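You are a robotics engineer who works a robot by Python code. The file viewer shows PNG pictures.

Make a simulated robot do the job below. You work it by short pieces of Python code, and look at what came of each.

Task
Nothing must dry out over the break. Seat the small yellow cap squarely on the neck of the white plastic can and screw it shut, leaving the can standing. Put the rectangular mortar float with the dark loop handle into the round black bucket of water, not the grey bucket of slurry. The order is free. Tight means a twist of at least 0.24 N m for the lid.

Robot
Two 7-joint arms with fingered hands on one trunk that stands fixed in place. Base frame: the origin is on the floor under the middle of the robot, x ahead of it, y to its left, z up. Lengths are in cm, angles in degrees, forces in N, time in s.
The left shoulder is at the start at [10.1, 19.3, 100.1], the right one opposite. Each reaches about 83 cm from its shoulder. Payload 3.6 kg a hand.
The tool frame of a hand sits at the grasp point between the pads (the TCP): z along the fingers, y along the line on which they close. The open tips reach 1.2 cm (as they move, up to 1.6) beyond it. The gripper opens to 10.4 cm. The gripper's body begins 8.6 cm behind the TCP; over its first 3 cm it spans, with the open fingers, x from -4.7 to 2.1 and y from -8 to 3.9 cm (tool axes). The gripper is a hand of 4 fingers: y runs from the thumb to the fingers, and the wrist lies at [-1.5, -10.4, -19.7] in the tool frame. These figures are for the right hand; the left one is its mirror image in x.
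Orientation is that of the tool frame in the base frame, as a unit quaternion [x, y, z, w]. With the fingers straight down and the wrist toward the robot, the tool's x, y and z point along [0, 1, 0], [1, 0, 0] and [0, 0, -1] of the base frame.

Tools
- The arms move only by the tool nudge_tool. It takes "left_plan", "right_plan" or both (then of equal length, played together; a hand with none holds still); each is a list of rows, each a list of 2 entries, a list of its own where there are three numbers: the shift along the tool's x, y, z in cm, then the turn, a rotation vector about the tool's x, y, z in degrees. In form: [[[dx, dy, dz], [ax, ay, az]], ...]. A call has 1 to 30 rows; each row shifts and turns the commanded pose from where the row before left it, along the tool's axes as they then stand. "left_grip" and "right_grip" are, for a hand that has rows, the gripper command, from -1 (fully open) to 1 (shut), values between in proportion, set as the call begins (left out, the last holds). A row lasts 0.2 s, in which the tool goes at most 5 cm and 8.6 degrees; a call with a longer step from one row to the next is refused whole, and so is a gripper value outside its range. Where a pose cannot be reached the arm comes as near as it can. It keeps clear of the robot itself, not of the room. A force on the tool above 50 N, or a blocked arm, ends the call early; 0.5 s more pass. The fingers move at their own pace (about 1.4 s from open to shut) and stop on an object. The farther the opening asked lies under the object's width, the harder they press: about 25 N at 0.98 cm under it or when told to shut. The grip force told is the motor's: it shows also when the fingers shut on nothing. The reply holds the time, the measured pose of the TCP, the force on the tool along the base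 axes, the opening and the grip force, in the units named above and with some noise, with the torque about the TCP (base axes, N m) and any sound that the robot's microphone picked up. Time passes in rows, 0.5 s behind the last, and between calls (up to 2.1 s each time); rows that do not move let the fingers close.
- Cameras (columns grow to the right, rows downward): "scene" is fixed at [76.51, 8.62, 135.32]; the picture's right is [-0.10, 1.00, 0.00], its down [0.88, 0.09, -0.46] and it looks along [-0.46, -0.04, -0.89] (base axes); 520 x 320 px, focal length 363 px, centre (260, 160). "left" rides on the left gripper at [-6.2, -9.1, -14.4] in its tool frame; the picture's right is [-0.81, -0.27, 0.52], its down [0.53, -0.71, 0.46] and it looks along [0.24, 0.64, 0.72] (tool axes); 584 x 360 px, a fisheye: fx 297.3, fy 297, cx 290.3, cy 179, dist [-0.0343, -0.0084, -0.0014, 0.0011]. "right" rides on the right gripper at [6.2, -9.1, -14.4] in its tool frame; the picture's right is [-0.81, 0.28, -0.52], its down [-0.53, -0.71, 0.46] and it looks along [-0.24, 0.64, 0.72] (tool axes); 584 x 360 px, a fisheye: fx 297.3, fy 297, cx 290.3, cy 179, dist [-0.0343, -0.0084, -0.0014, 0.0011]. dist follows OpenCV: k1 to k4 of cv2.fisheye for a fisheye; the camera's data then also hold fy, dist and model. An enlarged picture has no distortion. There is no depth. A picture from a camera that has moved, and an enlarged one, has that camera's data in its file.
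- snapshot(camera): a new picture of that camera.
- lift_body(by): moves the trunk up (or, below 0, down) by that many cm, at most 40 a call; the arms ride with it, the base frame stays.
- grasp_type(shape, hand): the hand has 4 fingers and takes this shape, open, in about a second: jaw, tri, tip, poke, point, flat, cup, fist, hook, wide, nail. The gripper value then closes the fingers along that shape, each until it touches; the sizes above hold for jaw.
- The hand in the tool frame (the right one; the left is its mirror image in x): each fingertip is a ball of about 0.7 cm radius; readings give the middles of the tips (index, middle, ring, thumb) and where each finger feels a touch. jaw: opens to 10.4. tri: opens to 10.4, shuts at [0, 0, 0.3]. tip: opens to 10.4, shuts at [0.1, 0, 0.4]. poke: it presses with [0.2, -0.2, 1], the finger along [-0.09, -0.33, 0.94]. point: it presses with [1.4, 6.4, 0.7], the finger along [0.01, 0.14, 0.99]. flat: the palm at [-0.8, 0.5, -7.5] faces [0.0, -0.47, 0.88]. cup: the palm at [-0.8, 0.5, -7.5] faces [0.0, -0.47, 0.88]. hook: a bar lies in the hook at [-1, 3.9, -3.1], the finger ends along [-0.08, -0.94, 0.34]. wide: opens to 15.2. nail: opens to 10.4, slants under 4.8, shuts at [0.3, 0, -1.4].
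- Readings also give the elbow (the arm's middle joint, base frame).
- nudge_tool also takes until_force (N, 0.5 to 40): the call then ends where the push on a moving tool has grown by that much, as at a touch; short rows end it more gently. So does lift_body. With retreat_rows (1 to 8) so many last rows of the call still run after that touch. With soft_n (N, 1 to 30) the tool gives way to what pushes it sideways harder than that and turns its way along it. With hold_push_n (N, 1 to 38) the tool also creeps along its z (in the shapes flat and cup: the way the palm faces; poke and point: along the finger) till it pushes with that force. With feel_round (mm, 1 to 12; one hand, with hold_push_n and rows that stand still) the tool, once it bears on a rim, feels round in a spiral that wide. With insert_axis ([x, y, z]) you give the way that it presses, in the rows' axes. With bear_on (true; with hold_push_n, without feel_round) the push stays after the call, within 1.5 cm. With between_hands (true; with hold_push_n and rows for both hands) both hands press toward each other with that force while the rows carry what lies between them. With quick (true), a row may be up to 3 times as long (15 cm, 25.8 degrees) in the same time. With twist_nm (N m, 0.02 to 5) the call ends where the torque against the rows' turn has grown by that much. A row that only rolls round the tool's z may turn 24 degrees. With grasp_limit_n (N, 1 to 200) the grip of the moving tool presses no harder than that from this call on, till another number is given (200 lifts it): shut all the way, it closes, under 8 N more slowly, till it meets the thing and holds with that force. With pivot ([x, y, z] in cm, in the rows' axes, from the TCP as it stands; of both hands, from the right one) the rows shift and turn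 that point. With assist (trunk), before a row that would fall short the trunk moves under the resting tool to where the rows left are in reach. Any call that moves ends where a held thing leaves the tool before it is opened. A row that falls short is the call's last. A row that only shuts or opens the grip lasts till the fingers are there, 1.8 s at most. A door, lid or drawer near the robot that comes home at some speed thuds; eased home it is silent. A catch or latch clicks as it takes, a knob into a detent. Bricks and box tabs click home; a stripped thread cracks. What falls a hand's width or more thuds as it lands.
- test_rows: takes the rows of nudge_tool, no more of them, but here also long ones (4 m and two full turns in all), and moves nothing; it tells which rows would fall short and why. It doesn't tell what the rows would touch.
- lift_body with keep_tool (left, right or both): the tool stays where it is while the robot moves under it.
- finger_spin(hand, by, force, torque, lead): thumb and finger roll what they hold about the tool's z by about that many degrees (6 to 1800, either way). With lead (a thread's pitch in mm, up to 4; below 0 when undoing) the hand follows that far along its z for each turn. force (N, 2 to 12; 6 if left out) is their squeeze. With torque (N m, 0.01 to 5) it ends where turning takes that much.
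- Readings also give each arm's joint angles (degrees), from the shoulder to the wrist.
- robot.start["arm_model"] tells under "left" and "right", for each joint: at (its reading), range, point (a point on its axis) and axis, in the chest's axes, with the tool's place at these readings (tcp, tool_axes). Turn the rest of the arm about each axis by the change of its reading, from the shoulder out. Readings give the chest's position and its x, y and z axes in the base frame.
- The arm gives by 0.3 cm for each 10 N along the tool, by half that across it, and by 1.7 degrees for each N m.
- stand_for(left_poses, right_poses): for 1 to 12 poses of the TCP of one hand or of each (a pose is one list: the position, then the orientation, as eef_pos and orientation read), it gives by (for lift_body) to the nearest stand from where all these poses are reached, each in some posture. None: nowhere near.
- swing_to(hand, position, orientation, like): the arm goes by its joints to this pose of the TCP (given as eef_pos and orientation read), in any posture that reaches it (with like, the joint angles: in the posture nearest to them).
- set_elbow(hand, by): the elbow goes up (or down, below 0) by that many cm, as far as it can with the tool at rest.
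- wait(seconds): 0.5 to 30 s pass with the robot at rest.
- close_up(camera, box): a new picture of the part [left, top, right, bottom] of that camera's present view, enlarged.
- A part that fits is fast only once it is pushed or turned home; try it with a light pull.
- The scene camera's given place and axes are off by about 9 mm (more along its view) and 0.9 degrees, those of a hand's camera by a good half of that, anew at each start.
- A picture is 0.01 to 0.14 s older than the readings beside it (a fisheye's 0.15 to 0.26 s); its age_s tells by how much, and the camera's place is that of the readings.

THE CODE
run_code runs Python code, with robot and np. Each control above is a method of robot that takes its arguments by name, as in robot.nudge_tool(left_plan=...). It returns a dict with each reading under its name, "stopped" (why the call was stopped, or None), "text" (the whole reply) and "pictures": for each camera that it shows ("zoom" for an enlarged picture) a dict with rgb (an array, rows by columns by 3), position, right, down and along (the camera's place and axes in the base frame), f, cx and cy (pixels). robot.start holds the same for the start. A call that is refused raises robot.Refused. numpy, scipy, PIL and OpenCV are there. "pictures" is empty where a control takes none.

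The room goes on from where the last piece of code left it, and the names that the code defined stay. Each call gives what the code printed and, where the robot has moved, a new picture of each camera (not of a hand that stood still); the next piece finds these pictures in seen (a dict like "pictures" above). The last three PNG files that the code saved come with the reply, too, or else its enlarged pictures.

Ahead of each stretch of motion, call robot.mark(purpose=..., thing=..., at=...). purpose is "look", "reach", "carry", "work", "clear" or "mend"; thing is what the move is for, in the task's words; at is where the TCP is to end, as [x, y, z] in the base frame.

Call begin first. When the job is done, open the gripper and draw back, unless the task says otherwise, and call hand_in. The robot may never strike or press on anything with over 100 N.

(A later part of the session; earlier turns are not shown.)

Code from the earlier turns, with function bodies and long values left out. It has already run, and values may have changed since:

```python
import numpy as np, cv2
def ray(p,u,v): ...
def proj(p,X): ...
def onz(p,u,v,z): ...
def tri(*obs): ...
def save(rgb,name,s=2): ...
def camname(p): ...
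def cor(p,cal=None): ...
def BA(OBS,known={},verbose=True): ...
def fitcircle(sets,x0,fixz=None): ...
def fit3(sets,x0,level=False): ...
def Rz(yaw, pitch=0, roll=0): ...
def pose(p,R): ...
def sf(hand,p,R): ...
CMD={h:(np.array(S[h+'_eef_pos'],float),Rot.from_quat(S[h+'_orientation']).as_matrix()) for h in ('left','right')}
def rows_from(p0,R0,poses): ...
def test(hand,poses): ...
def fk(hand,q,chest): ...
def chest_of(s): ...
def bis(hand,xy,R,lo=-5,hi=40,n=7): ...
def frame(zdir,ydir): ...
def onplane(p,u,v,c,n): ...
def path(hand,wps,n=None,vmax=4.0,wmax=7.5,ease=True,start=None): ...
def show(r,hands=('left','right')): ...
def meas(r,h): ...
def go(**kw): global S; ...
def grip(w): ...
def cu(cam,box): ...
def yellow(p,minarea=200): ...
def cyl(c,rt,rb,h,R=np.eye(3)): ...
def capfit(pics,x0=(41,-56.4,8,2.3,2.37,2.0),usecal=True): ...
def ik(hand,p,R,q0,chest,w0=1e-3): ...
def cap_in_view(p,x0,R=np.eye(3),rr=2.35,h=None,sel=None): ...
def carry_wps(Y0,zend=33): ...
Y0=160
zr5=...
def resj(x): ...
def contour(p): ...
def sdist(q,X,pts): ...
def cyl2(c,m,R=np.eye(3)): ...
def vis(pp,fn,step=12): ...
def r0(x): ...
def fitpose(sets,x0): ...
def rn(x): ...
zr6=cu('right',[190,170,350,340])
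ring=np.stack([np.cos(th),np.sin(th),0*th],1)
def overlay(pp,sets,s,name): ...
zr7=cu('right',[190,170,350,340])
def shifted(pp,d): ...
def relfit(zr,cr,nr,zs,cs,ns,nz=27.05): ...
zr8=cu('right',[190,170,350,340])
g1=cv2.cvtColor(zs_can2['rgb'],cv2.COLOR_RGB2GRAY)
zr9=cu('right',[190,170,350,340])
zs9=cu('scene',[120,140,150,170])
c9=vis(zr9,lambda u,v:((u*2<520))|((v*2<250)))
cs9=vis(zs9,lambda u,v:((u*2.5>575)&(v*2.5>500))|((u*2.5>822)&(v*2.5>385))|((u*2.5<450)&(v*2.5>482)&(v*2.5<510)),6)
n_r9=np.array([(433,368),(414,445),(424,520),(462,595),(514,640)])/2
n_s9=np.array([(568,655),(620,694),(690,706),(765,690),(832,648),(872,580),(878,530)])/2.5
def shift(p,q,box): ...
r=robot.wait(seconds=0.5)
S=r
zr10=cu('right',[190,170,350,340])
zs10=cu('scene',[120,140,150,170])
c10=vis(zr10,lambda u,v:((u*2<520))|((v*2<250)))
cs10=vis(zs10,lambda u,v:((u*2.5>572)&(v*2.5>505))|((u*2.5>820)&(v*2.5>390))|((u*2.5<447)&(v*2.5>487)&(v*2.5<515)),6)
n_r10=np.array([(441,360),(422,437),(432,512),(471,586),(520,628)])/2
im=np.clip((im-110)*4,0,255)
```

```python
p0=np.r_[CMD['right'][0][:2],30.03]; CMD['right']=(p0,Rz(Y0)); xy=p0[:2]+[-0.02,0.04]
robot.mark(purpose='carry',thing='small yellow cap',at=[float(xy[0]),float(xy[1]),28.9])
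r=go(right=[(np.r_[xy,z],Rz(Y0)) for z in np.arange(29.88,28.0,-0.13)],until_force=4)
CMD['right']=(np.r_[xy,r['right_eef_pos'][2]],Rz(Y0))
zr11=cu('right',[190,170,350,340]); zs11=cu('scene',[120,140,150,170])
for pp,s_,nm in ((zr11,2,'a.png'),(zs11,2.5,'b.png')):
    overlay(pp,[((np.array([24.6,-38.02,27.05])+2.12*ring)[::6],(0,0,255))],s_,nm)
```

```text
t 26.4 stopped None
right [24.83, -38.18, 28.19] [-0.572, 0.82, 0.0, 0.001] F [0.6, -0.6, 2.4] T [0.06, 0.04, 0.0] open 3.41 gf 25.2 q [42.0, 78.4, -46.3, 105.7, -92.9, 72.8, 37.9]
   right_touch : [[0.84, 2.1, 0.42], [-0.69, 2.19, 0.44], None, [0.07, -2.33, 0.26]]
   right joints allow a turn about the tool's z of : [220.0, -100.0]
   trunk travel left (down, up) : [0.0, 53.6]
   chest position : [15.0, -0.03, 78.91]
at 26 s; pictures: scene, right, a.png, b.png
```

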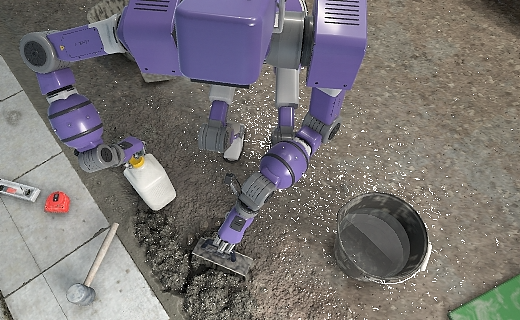

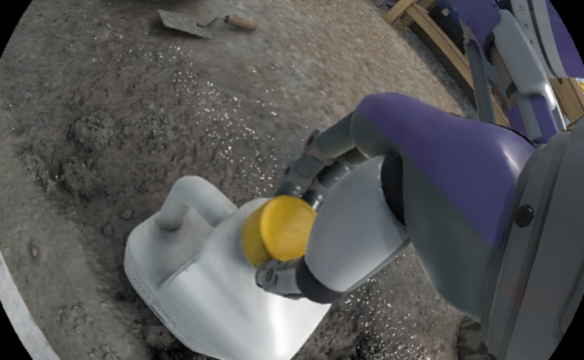

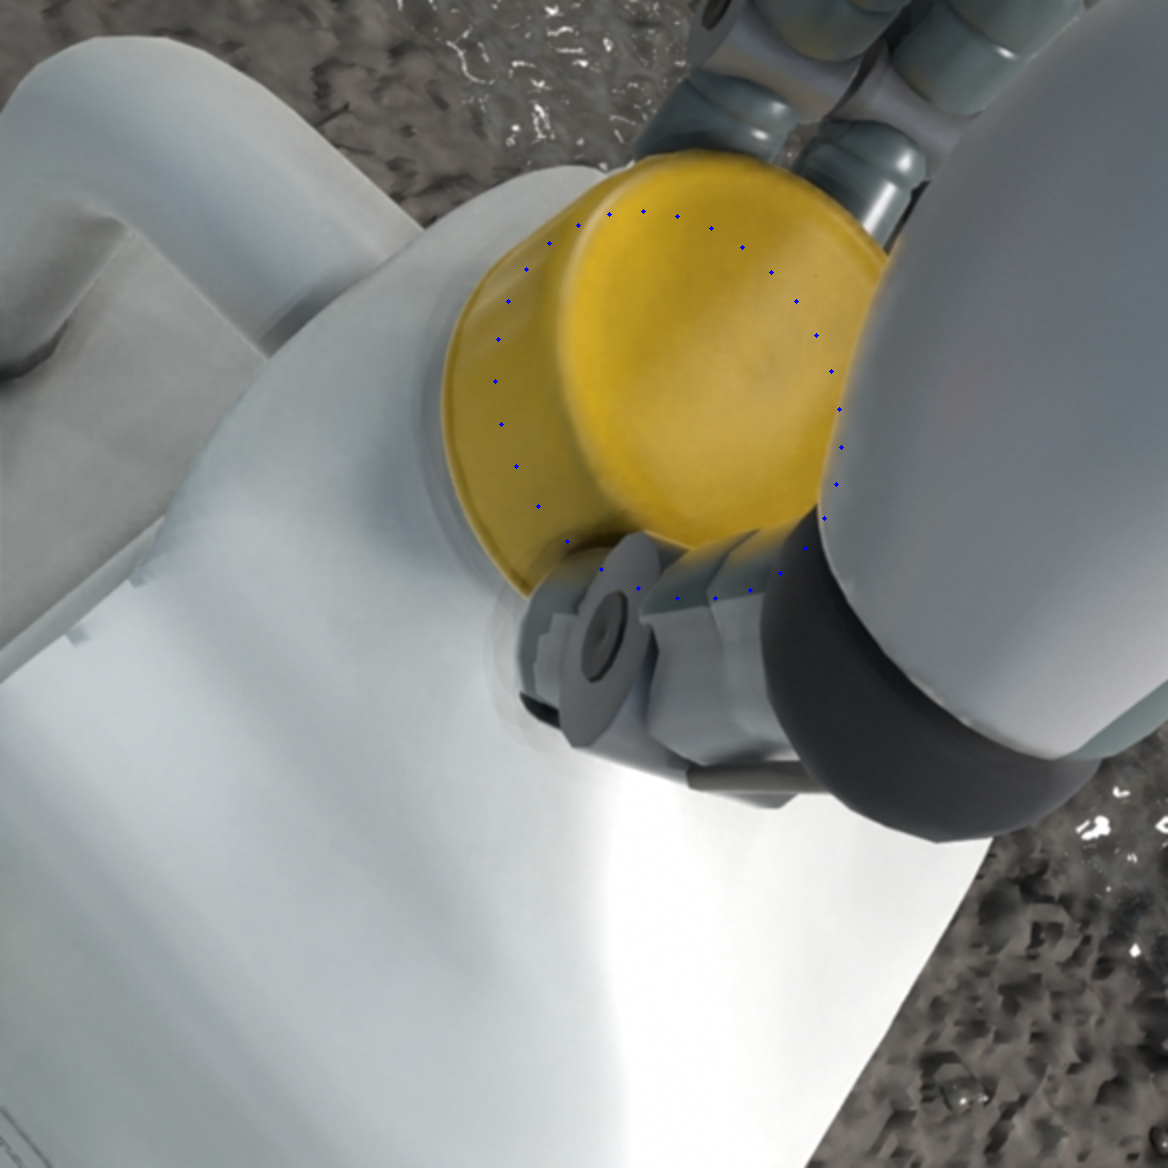

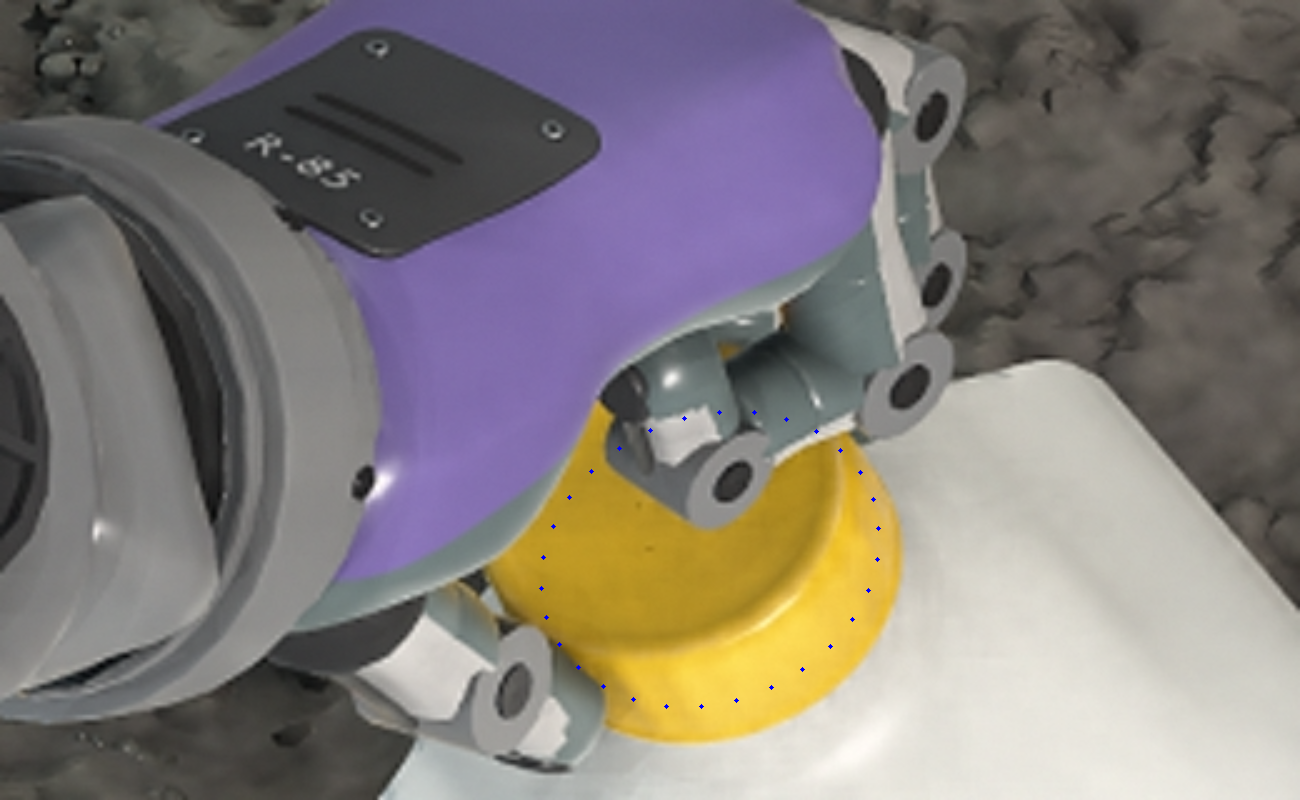

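```python
def yaw_of(R): return np.degrees(np.arctan2(R[1,1],R[0,1]))
def twist(steps,**kw):
    global S
    r=robot.nudge_tool(right_plan=[[[0,0,0],[0,0,float(s)]] for s in steps],**kw); S=r
    for k,p in r['pictures'].items(): p['cam']=k
    CMD['right']=meas(r,'right'); show(r,('right',)); print('yaw',yaw_of(CMD['right'][1]),r['right_fingertips']); return r
def cancheck(name='a.png'):
    z=cu('scene',[110,135,190,215]); g=cv2.cvtColor(z['rgb'],cv2.COLOR_RGB2GRAY)
    save(np.hstack([z['rgb'][:,100:420],np.dstack([g1,g,g])[:,100:420]]),name,2); return z
robot.mark(purpose='work',thing='small yellow cap',at=[24.8,-38.15,27.9])
r=twist([0,0,4,8,8,8],hold_push_n=10,twist_nm=0.3)
z=cancheck()
```

```text
t 28.1 stopped None
right [24.92, -38.21, 28.19] [-0.359, 0.933, 0.0, 0.001] F [-1.1, 0.5, 8.1] T [0.03, 0.02, 0.04] open 3.4 gf 25.9 q [35.1, 83.2, -44.1, 101.2, -73.3, 57.7, 44.0]
   right_touch : [[0.81, 2.01, 0.36], [-0.74, 2.29, 0.45], None, [-0.05, -2.38, 0.24]]
   right joints allow a turn about the tool's z of : [190.0, -130.0]
   trunk travel left (down, up) : [0.0, 53.6]
   chest position : [14.99, -0.01, 78.91]
yaw 132.0914431949478 [[0.87, 2.37, 0.36], [-0.73, 2.53, 0.4], [-2.51, -0.38, -6.57], [0.0, -2.83, 0.33]]
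at 28 s; pictures: scene, right, a.png
```

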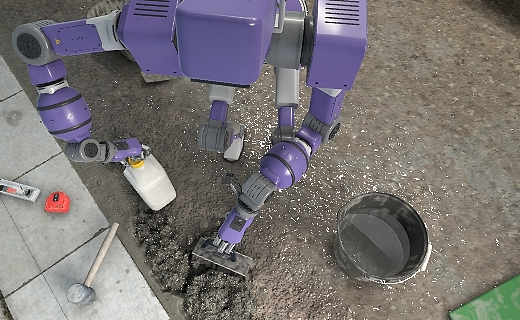

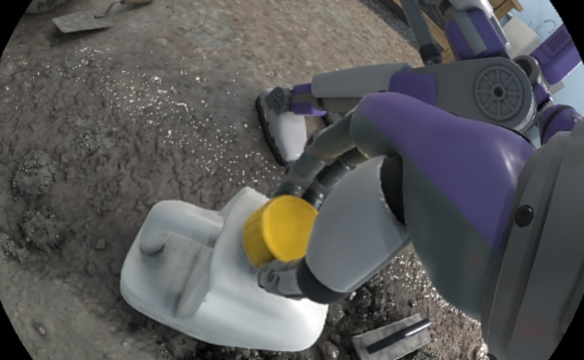

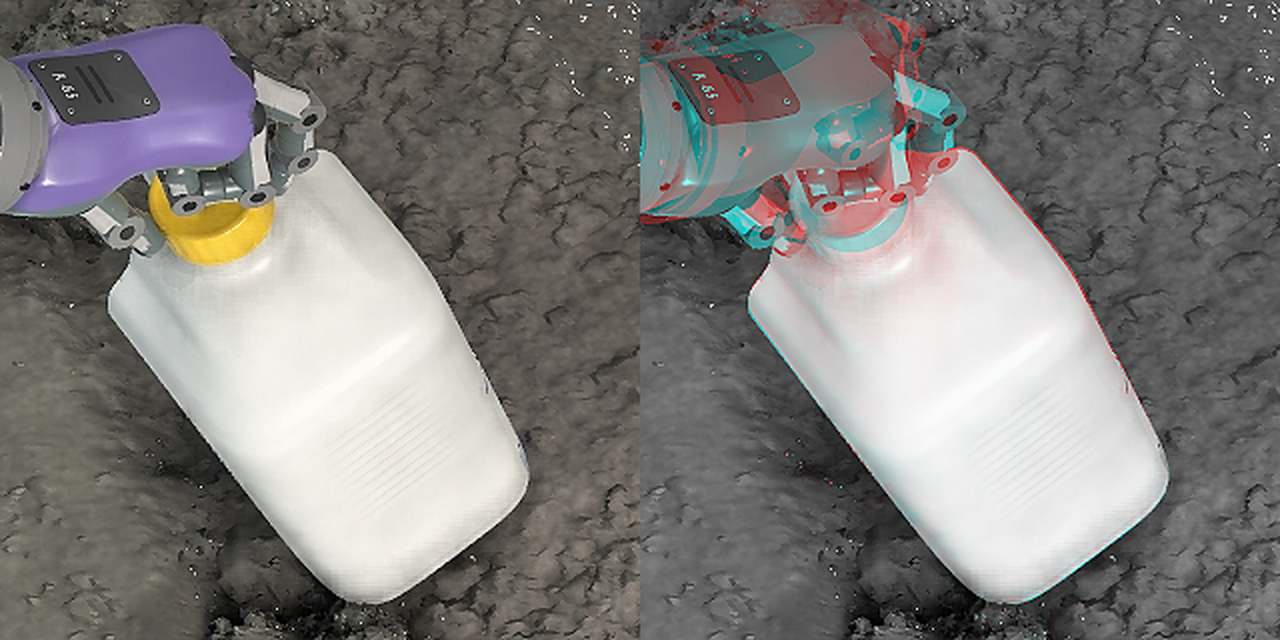

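```python
steps=[6]+[10]*27
t=robot.test_rows(right_plan=[[[0,0,0],[0,0,float(s)]] for s in steps])['text']; print(t)
if t.startswith('every'):
    robot.mark(purpose='work',thing='small yellow cap',at=[24.8,-38.15,27.9])
    r=twist(steps,hold_push_n=12,twist_nm=0.15); z=cancheck()
```

```text
every row is in reach
right fingertips at the last pose, as now bent (base frame): [[23.4, -40.3, 27.4], [22.4, -39.0, 27.3], [23.7, -35.9, 34.2], [27.1, -36.5, 27.4]]
t 32.5 stopped None
right [25.04, -38.19, 27.8] [0.965, 0.262, 0.002, 0.002] F [2.2, 3.1, 10.3] T [-0.07, -0.04, 0.02] open 3.47 gf 24.9 q [23.2, 77.5, -58.4, 127.5, 164.1, 79.5, -31.4]
   right_touch : [[0.78, 2.13, 0.29], [-0.85, 2.22, 0.48], None, [-0.02, -2.38, 0.3]]
   right hand out of reach, approached as far as the arm can : row 20 (row 20: joint 5 at its end (1 is at the shoulder); short by 0.0 cm and 4.0 degrees)
   right joints allow a turn about the tool's z of : [0.0, -320.0]
   trunk travel left (down, up) : [0.0, 53.6]
   chest position : [14.99, -0.0, 78.91]
yaw -59.62082114364919 [[0.98, 2.28, 0.31], [-0.9, 2.48, 0.4], [-2.51, -0.38, -6.57], [0.0, -2.83, 0.33]]
at 33 s; pictures: scene, right, a.png
```

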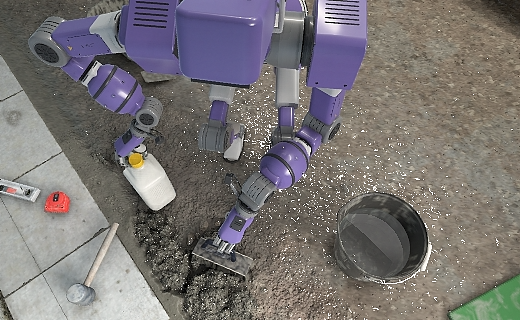

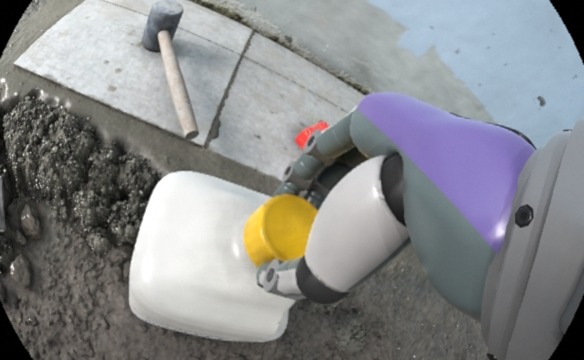

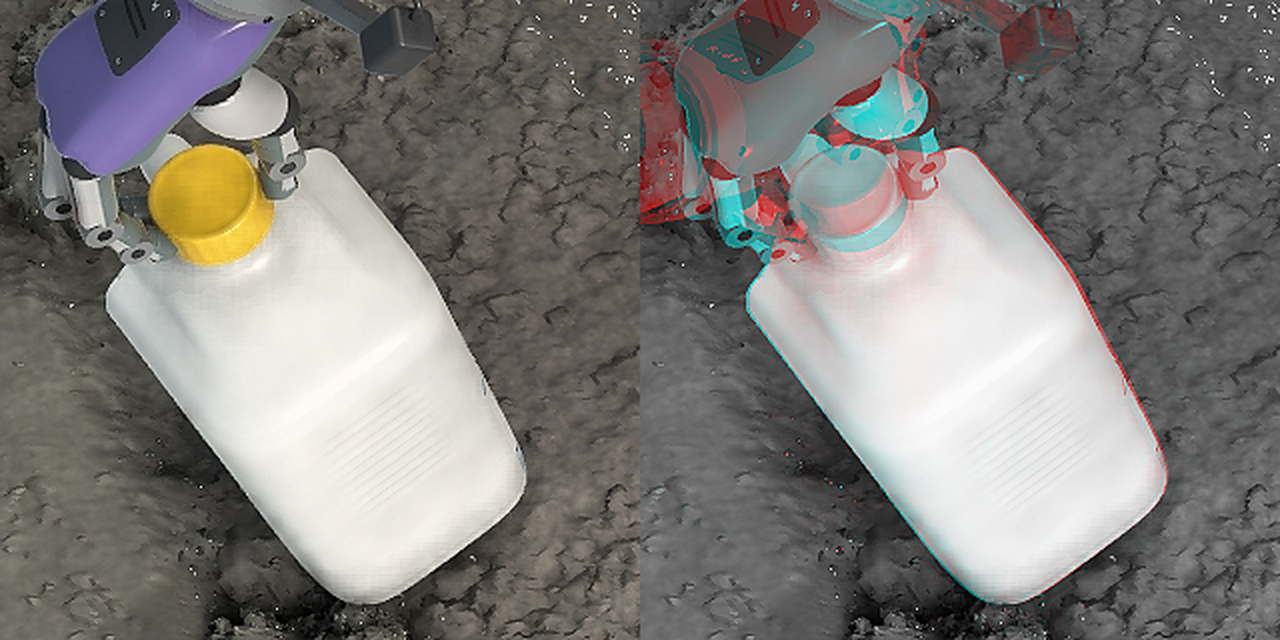

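```python
rows=[[[0,0,-0.3],[0,0,0]],[[0,0,0],[0,0,0]],[[0,0,0],[0,0,0]]]+[[[0,0,0],[0,0,-float(s)]] for s in [10,20,23,23,23,23,23,23,22,17,8]]
t=robot.test_rows(right_plan=rows)['text']; print(t)
if t.startswith('every'):
    robot.mark(purpose='work',thing='small yellow cap',at=[24.85,-38.15,27.85])
    r=robot.nudge_tool(right_plan=rows,right_grip=grip(6.8)); S=r; show(r,('right',)); CMD['right']=meas(r,'right'); print(yaw_of(CMD['right'][1]),r['right_fingertips'])
    zs12=cu('scene',[120,140,150,170]); zr12=cu('right',[190,170,350,340]); z=cancheck('c.png')
    save(zs12['rgb'],'b.png',2); save(zr12['rgb'],'a.png',1.5)
```

```text
every row is in reach
right fingertips at the last pose, as now bent (base frame): [[22.4, -38.0, 27.4], [23.0, -36.2, 27.3], [26.3, -36.0, 34.2], [27.4, -39.3, 27.4]]
t 36.2 stopped None
right [24.88, -38.23, 27.73] [-0.536, 0.844, -0.002, 0.0] F [0.8, 0.0, -0.2] T [-0.05, -0.03, -0.03] open 6.76 gf 0.0 q [31.5, 75.7, -33.7, 104.0, -93.1, 74.1, 39.4]
   right joints allow a turn about the tool's z of : [210.0, -100.0]
   trunk travel left (down, up) : [0.0, 53.6]
   chest position : [15.01, -0.04, 78.92]
154.83710740989002 [[0.85, 4.06, 0.41], [-0.95, 4.11, 0.34], [-2.48, -0.69, -5.56], [-0.02, -4.17, 0.33]]
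at 36 s; pictures: scene, right, c.png, b.png, a.png
```

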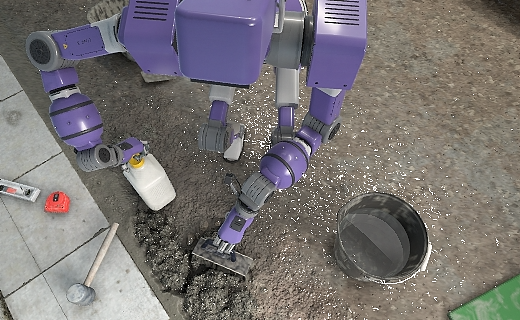

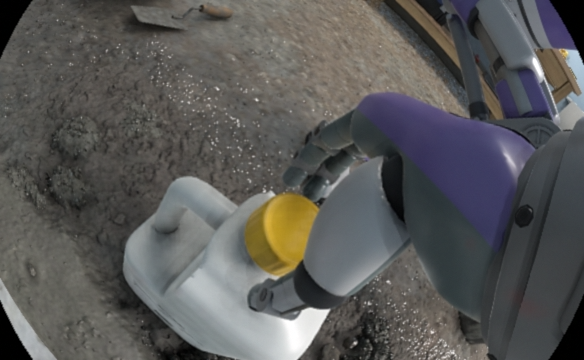

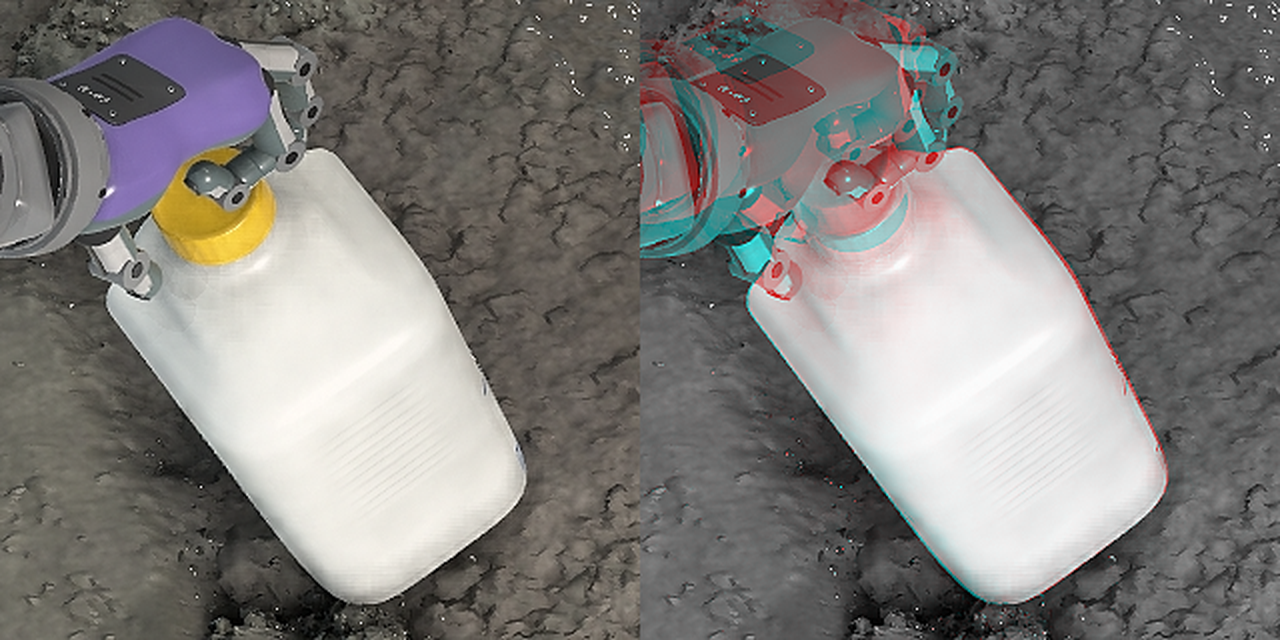

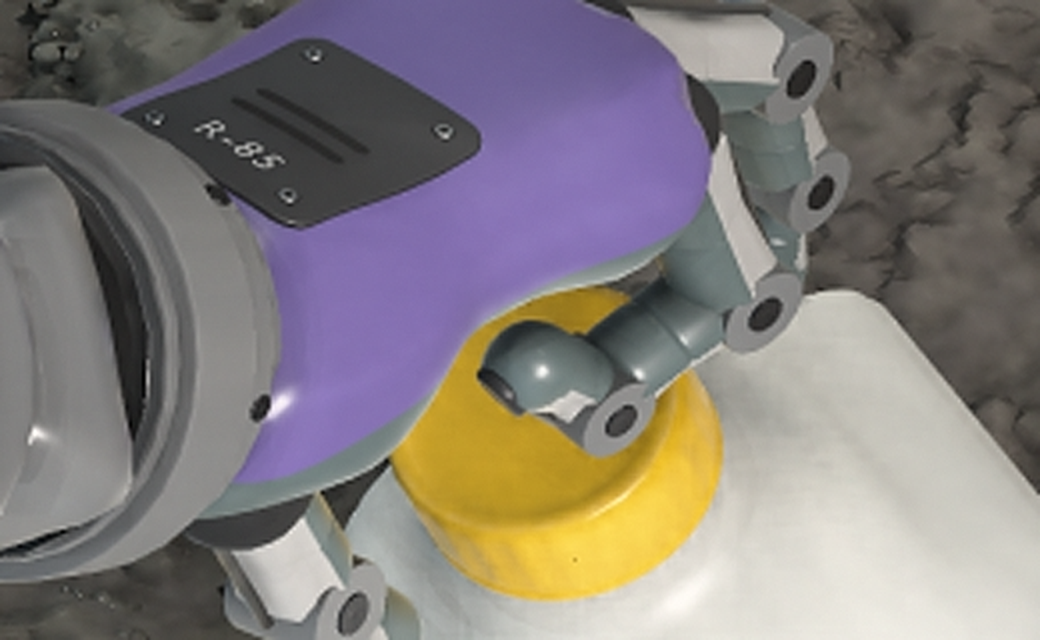

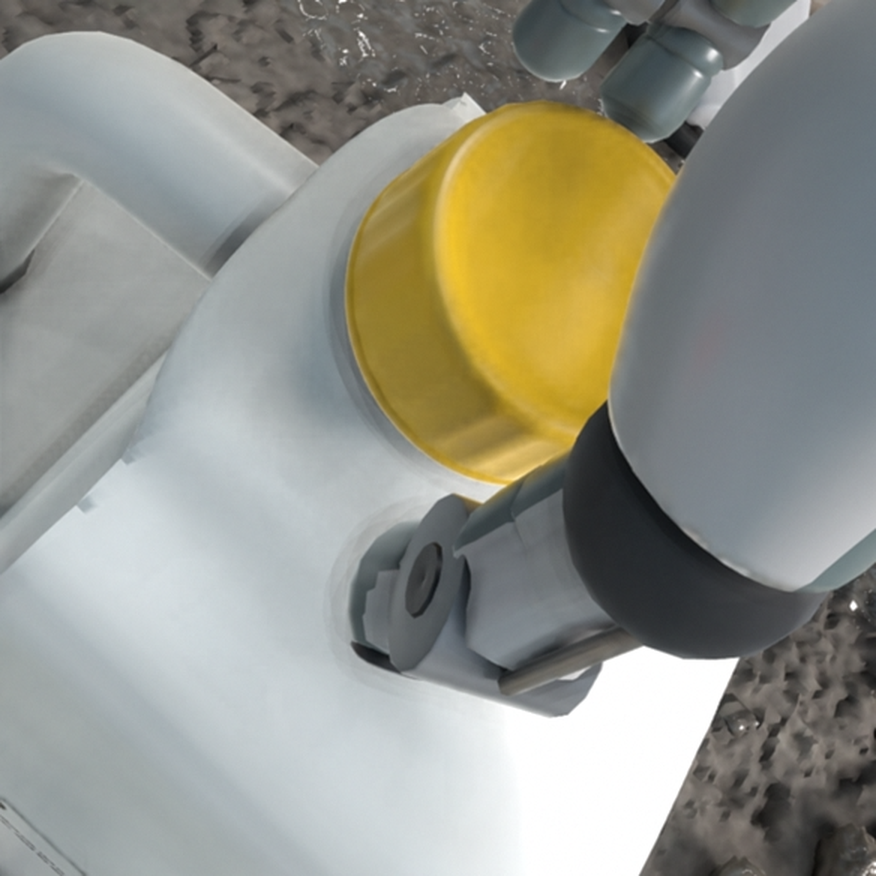

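```python
robot.mark(purpose='work',thing='small yellow cap',at=[24.85,-38.15,27.7])
r=robot.nudge_tool(right_plan=[[[0,0,-0.2],[0,0,0]],[[0,0,0],[0,0,0]],[[0,0,0],[0,0,0]]],right_grip=1.0); S=r; show(r,('right',))
ok=r['right_finger_force']>20 and r['right_opening']>3
if ok:
    r=twist([0,3,6]+[8]*24,hold_push_n=14,twist_nm=0.15); z=cancheck()
```

```text
t 37.3 stopped None
right [24.82, -38.09, 27.88] [-0.536, 0.844, -0.001, -0.001] F [0.3, 0.4, -0.7] T [0.01, -0.01, -0.01] open 4.54 gf 0.1 q [31.3, 76.1, -33.6, 104.4, -92.7, 73.9, 39.5]
   left_mean force : [-0.3, 0.07, -0.11]
   right_mean force : [-0.04, -0.2, 0.08]
   right_touch : [[0.69, 2.23, 0.39], [-0.73, 2.17, 0.39], None, [-0.12, -2.35, 0.31]]
   right joints allow a turn about the tool's z of : [210.0, -100.0]
   trunk travel left (down, up) : [0.0, 53.6]
   chest position : [15.01, -0.04, 78.92]
at 37 s; pictures: scene, right
```

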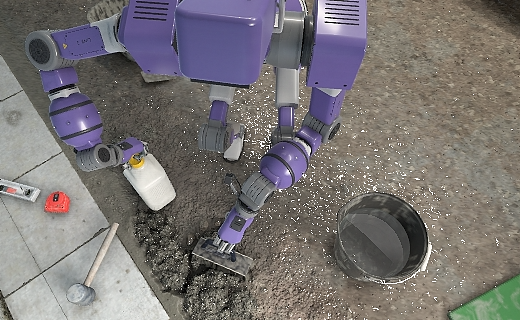

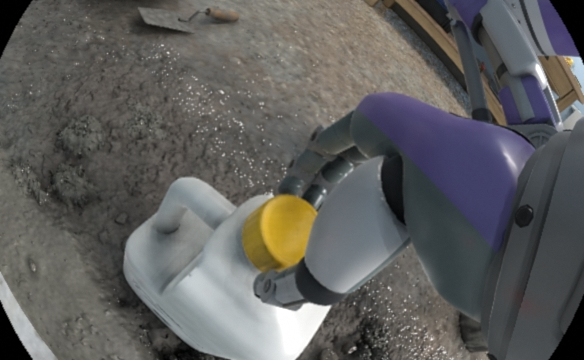

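```python
r=twist([0,0,0,3,6]+[8]*24,hold_push_n=14,twist_nm=0.15); z=cancheck()
```

```text
t 39.9 stopped stopped in row 11 (right hand): the torque grew by the amount asked; the commanded pose is now the measured one
right [24.71, -38.0, 27.7] [-0.202, 0.979, -0.002, -0.001] F [-0.6, 1.7, 4.0] T [0.0, -0.01, 0.12] open 3.54 gf 25.5 q [14.5, 84.4, -27.4, 99.5, -60.6, 47.9, 46.8]
   right_touch : [[0.81, 2.02, 0.41], [-0.92, 2.2, 0.38], None, [-0.11, -2.37, 0.3]]
   right joints allow a turn about the tool's z of : [170.0, -140.0]
   trunk travel left (down, up) : [-0.1, 53.6]
   chest position : [15.0, -0.03, 78.92]
   stopped in row 11 (right hand) : the torque grew by the amount asked; the commanded pose is now the measured one
yaw 113.31708196298287 [[0.93, 2.53, 0.36], [-0.84, 2.59, 0.4], [-2.51, -0.36, -6.62], [-0.22, -2.78, 0.33]]
at 40 s; pictures: scene, right, a.png
```

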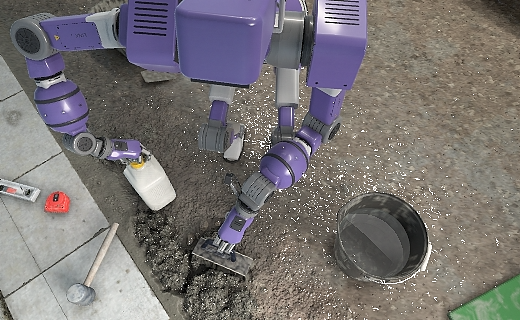

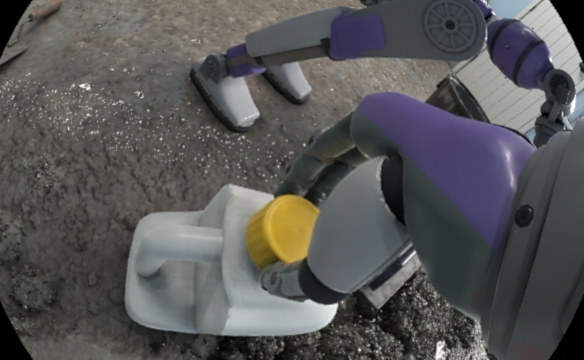

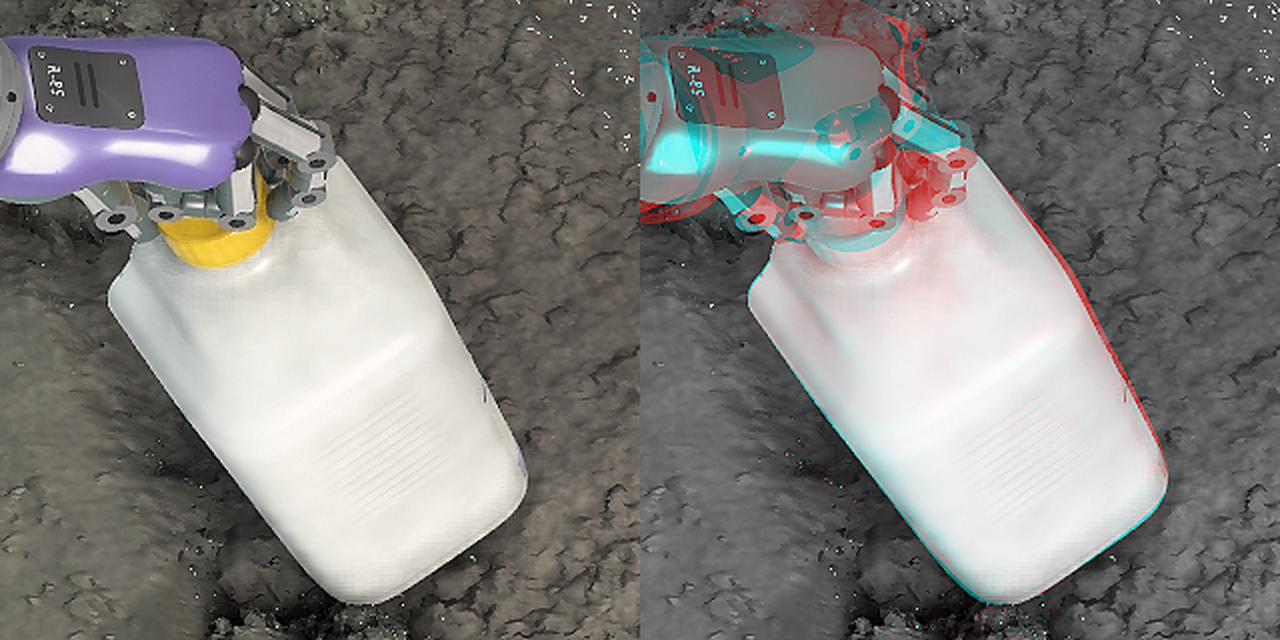

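```python
robot.mark(purpose='work',thing='small yellow cap',at=[24.7,-38.0,27.6])
r=twist([0,0,0,0]+[2]*13+[0,0],hold_push_n=18,twist_nm=0.25); z=cancheck()
```

```text
t 45.4 stopped stopped in row 17 (right hand): the torque grew by the amount asked; the commanded pose is now the measured one
right [24.69, -37.85, 27.55] [-0.007, 1.0, 0.004, -0.002] F [0.3, 1.4, 3.8] T [-0.02, 0.0, 0.12] open 3.37 gf 25.4 q [2.8, 89.6, -26.2, 99.6, -30.3, 33.0, 37.2]
   right_touch : [[0.84, 1.9, 0.47], [-0.76, 2.18, 0.34], None, [-0.73, -2.32, 0.18]]
   right joints allow a turn about the tool's z of : [150.0, -170.0]
   trunk travel left (down, up) : [-0.1, 53.6]
   chest position : [14.98, -0.02, 78.92]
   stopped in row 17 (right hand) : the torque grew by the amount asked; the commanded pose is now the measured one
yaw 90.8012208278723 [[1.0, 2.33, 0.4], [-0.79, 2.68, 0.31], [-2.51, -0.36, -6.62], [-0.86, -2.76, 0.18]]
at 45 s; pictures: scene, right, a.png
```

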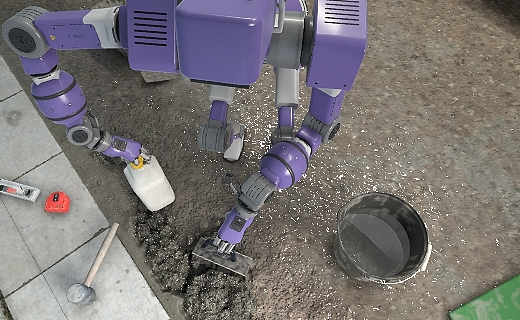

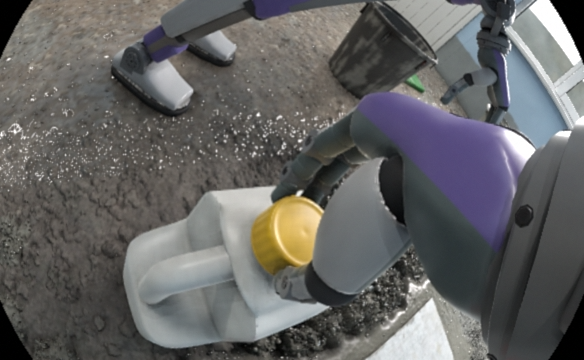

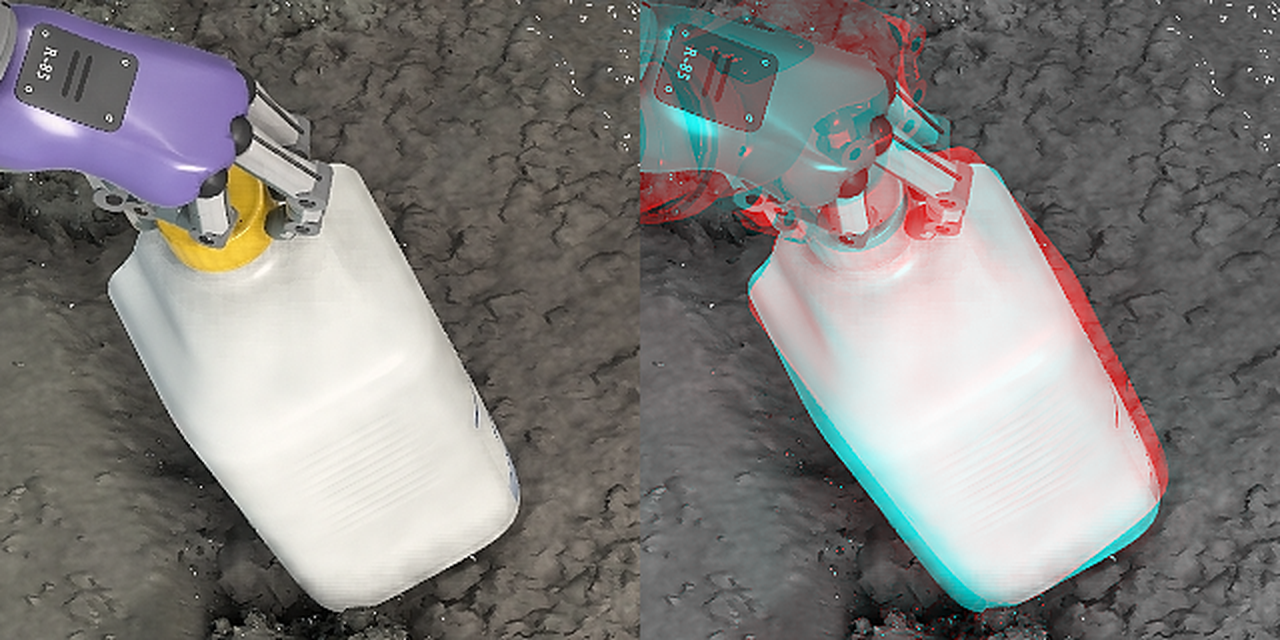

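```python
r=twist([0,0,0,0,0]+[1.3]*6+[0,0],hold_push_n=23,twist_nm=0.42); z=cancheck()
```

```text
t 48.4 stopped None
right [24.82, -37.62, 27.46] [0.056, 0.998, 0.006, -0.001] F [-4.9, -0.6, 23.8] T [-0.03, -0.1, 0.32] open 3.47 gf 25.1 q [-0.6, 90.0, -25.4, 99.5, -18.7, 29.9, 31.6]
   left_mean force : [0.15, 0.02, -0.41]
   right_mean force : [-3.27, -0.68, 22.31]
   right_touch : [[0.7, 1.78, 0.24], [-0.74, 2.25, 0.33], None, [-0.94, -2.41, 0.21]]
   right joints allow a turn about the tool's z of : [10.0, -180.0]
   trunk travel left (down, up) : [-0.1, 53.6]
   chest position : [14.76, 0.08, 78.95]
yaw 83.57584005847207 [[1.03, 2.2, 0.3], [-0.67, 2.73, 0.32], [-2.51, -0.36, -6.62], [-1.09, -2.84, 0.06]]
at 48 s; pictures: scene, right, a.png
```

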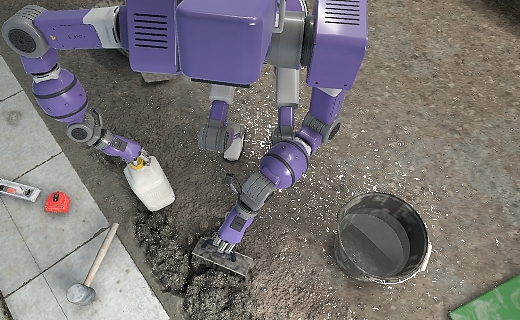

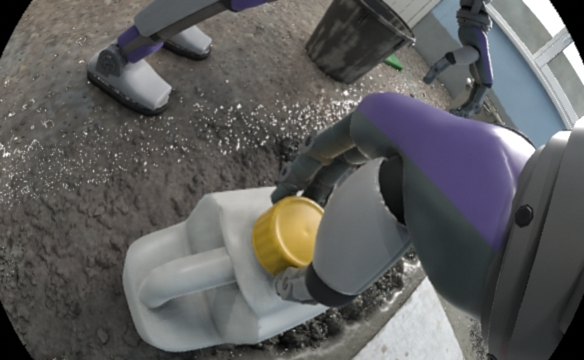

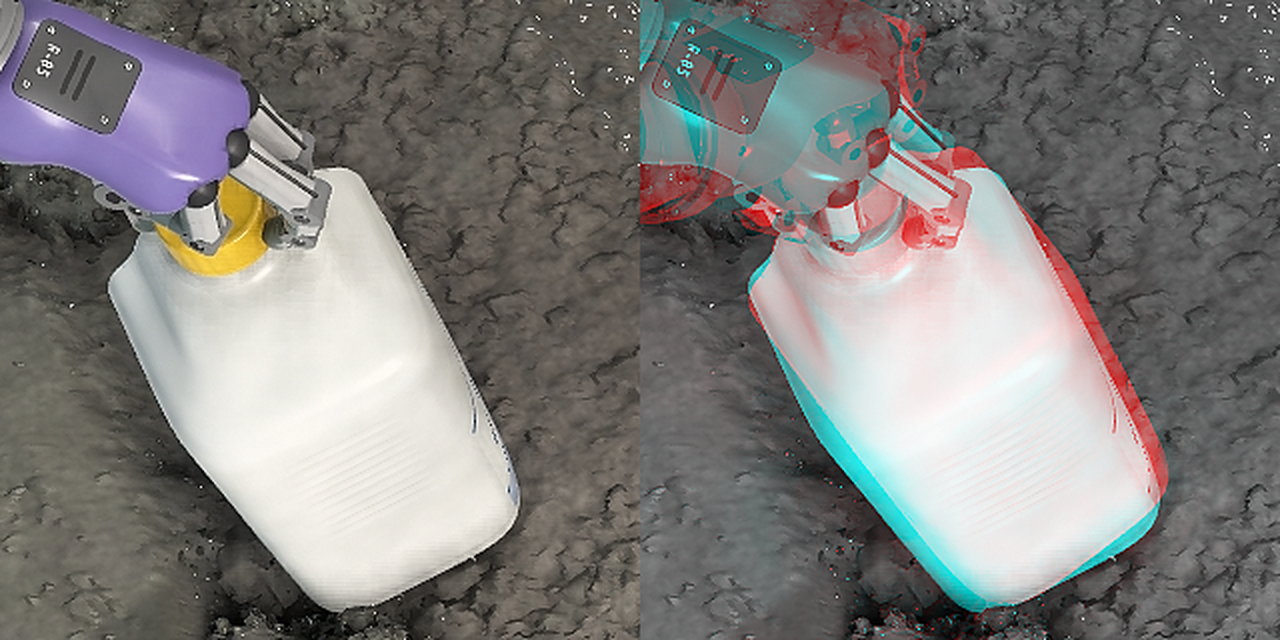

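```python
p0=np.array([24.82,-37.62,26.8]); y0=83.0; CMD['right']=(p0,Rz(y0))
pp=[(p0+[0,0,0.5],Rz(y0+3)),(p0+[0,0,0.8],Rz(y0+4)),(p0+[0,0,0.9],Rz(y0+4)),(p0+[0,0,1.0],Rz(y0+4))]
pp+=path('right',[(p0+[0,0,5],Rz(y0+4)),([29,-43,41],Rz(y0+4))],vmax=3,start=pp[-1])
t=test('right',pp)['text']; print(t)
if t.startswith('every'):
    robot.mark(purpose='clear',thing='small yellow cap',at=[29,-43,41])
    r=go(right=pp,right_grip=grip(8.5))
    zs13=cu('scene',[110,135,190,215]); zr13=cu('right',[110,190,300,360]); zl13=cu('left',[255,215,430,345])
    save(zs13['rgb'],'a.png',2); save(zr13['rgb'],'b.png',1.5); save(zl13['rgb'],'c.png',1.5)
```

```text
every row is in reach
right fingertips at the last pose, as now bent (base frame): [[28.1, -41.2, 40.7], [29.8, -40.8, 40.7], [31.4, -44.0, 47.6], [29.8, -46.3, 40.8]]
t 50.9 stopped None
right [28.87, -43.34, 41.16] [0.031, 0.999, 0.002, -0.003] F [0.5, 0.2, -0.7] T [0.01, 0.01, 0.0] open 8.43 gf 0.0 q [18.8, 119.7, -50.4, 105.7, 10.6, 45.2, 14.5]
   right joints allow a turn about the tool's z of : [130.0, -180.0]
   trunk travel left (down, up) : [-0.1, 53.6]
   chest position : [14.78, -0.06, 78.93]
at 51 s; pictures: scene, right, a.png, b.png, c.png
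```

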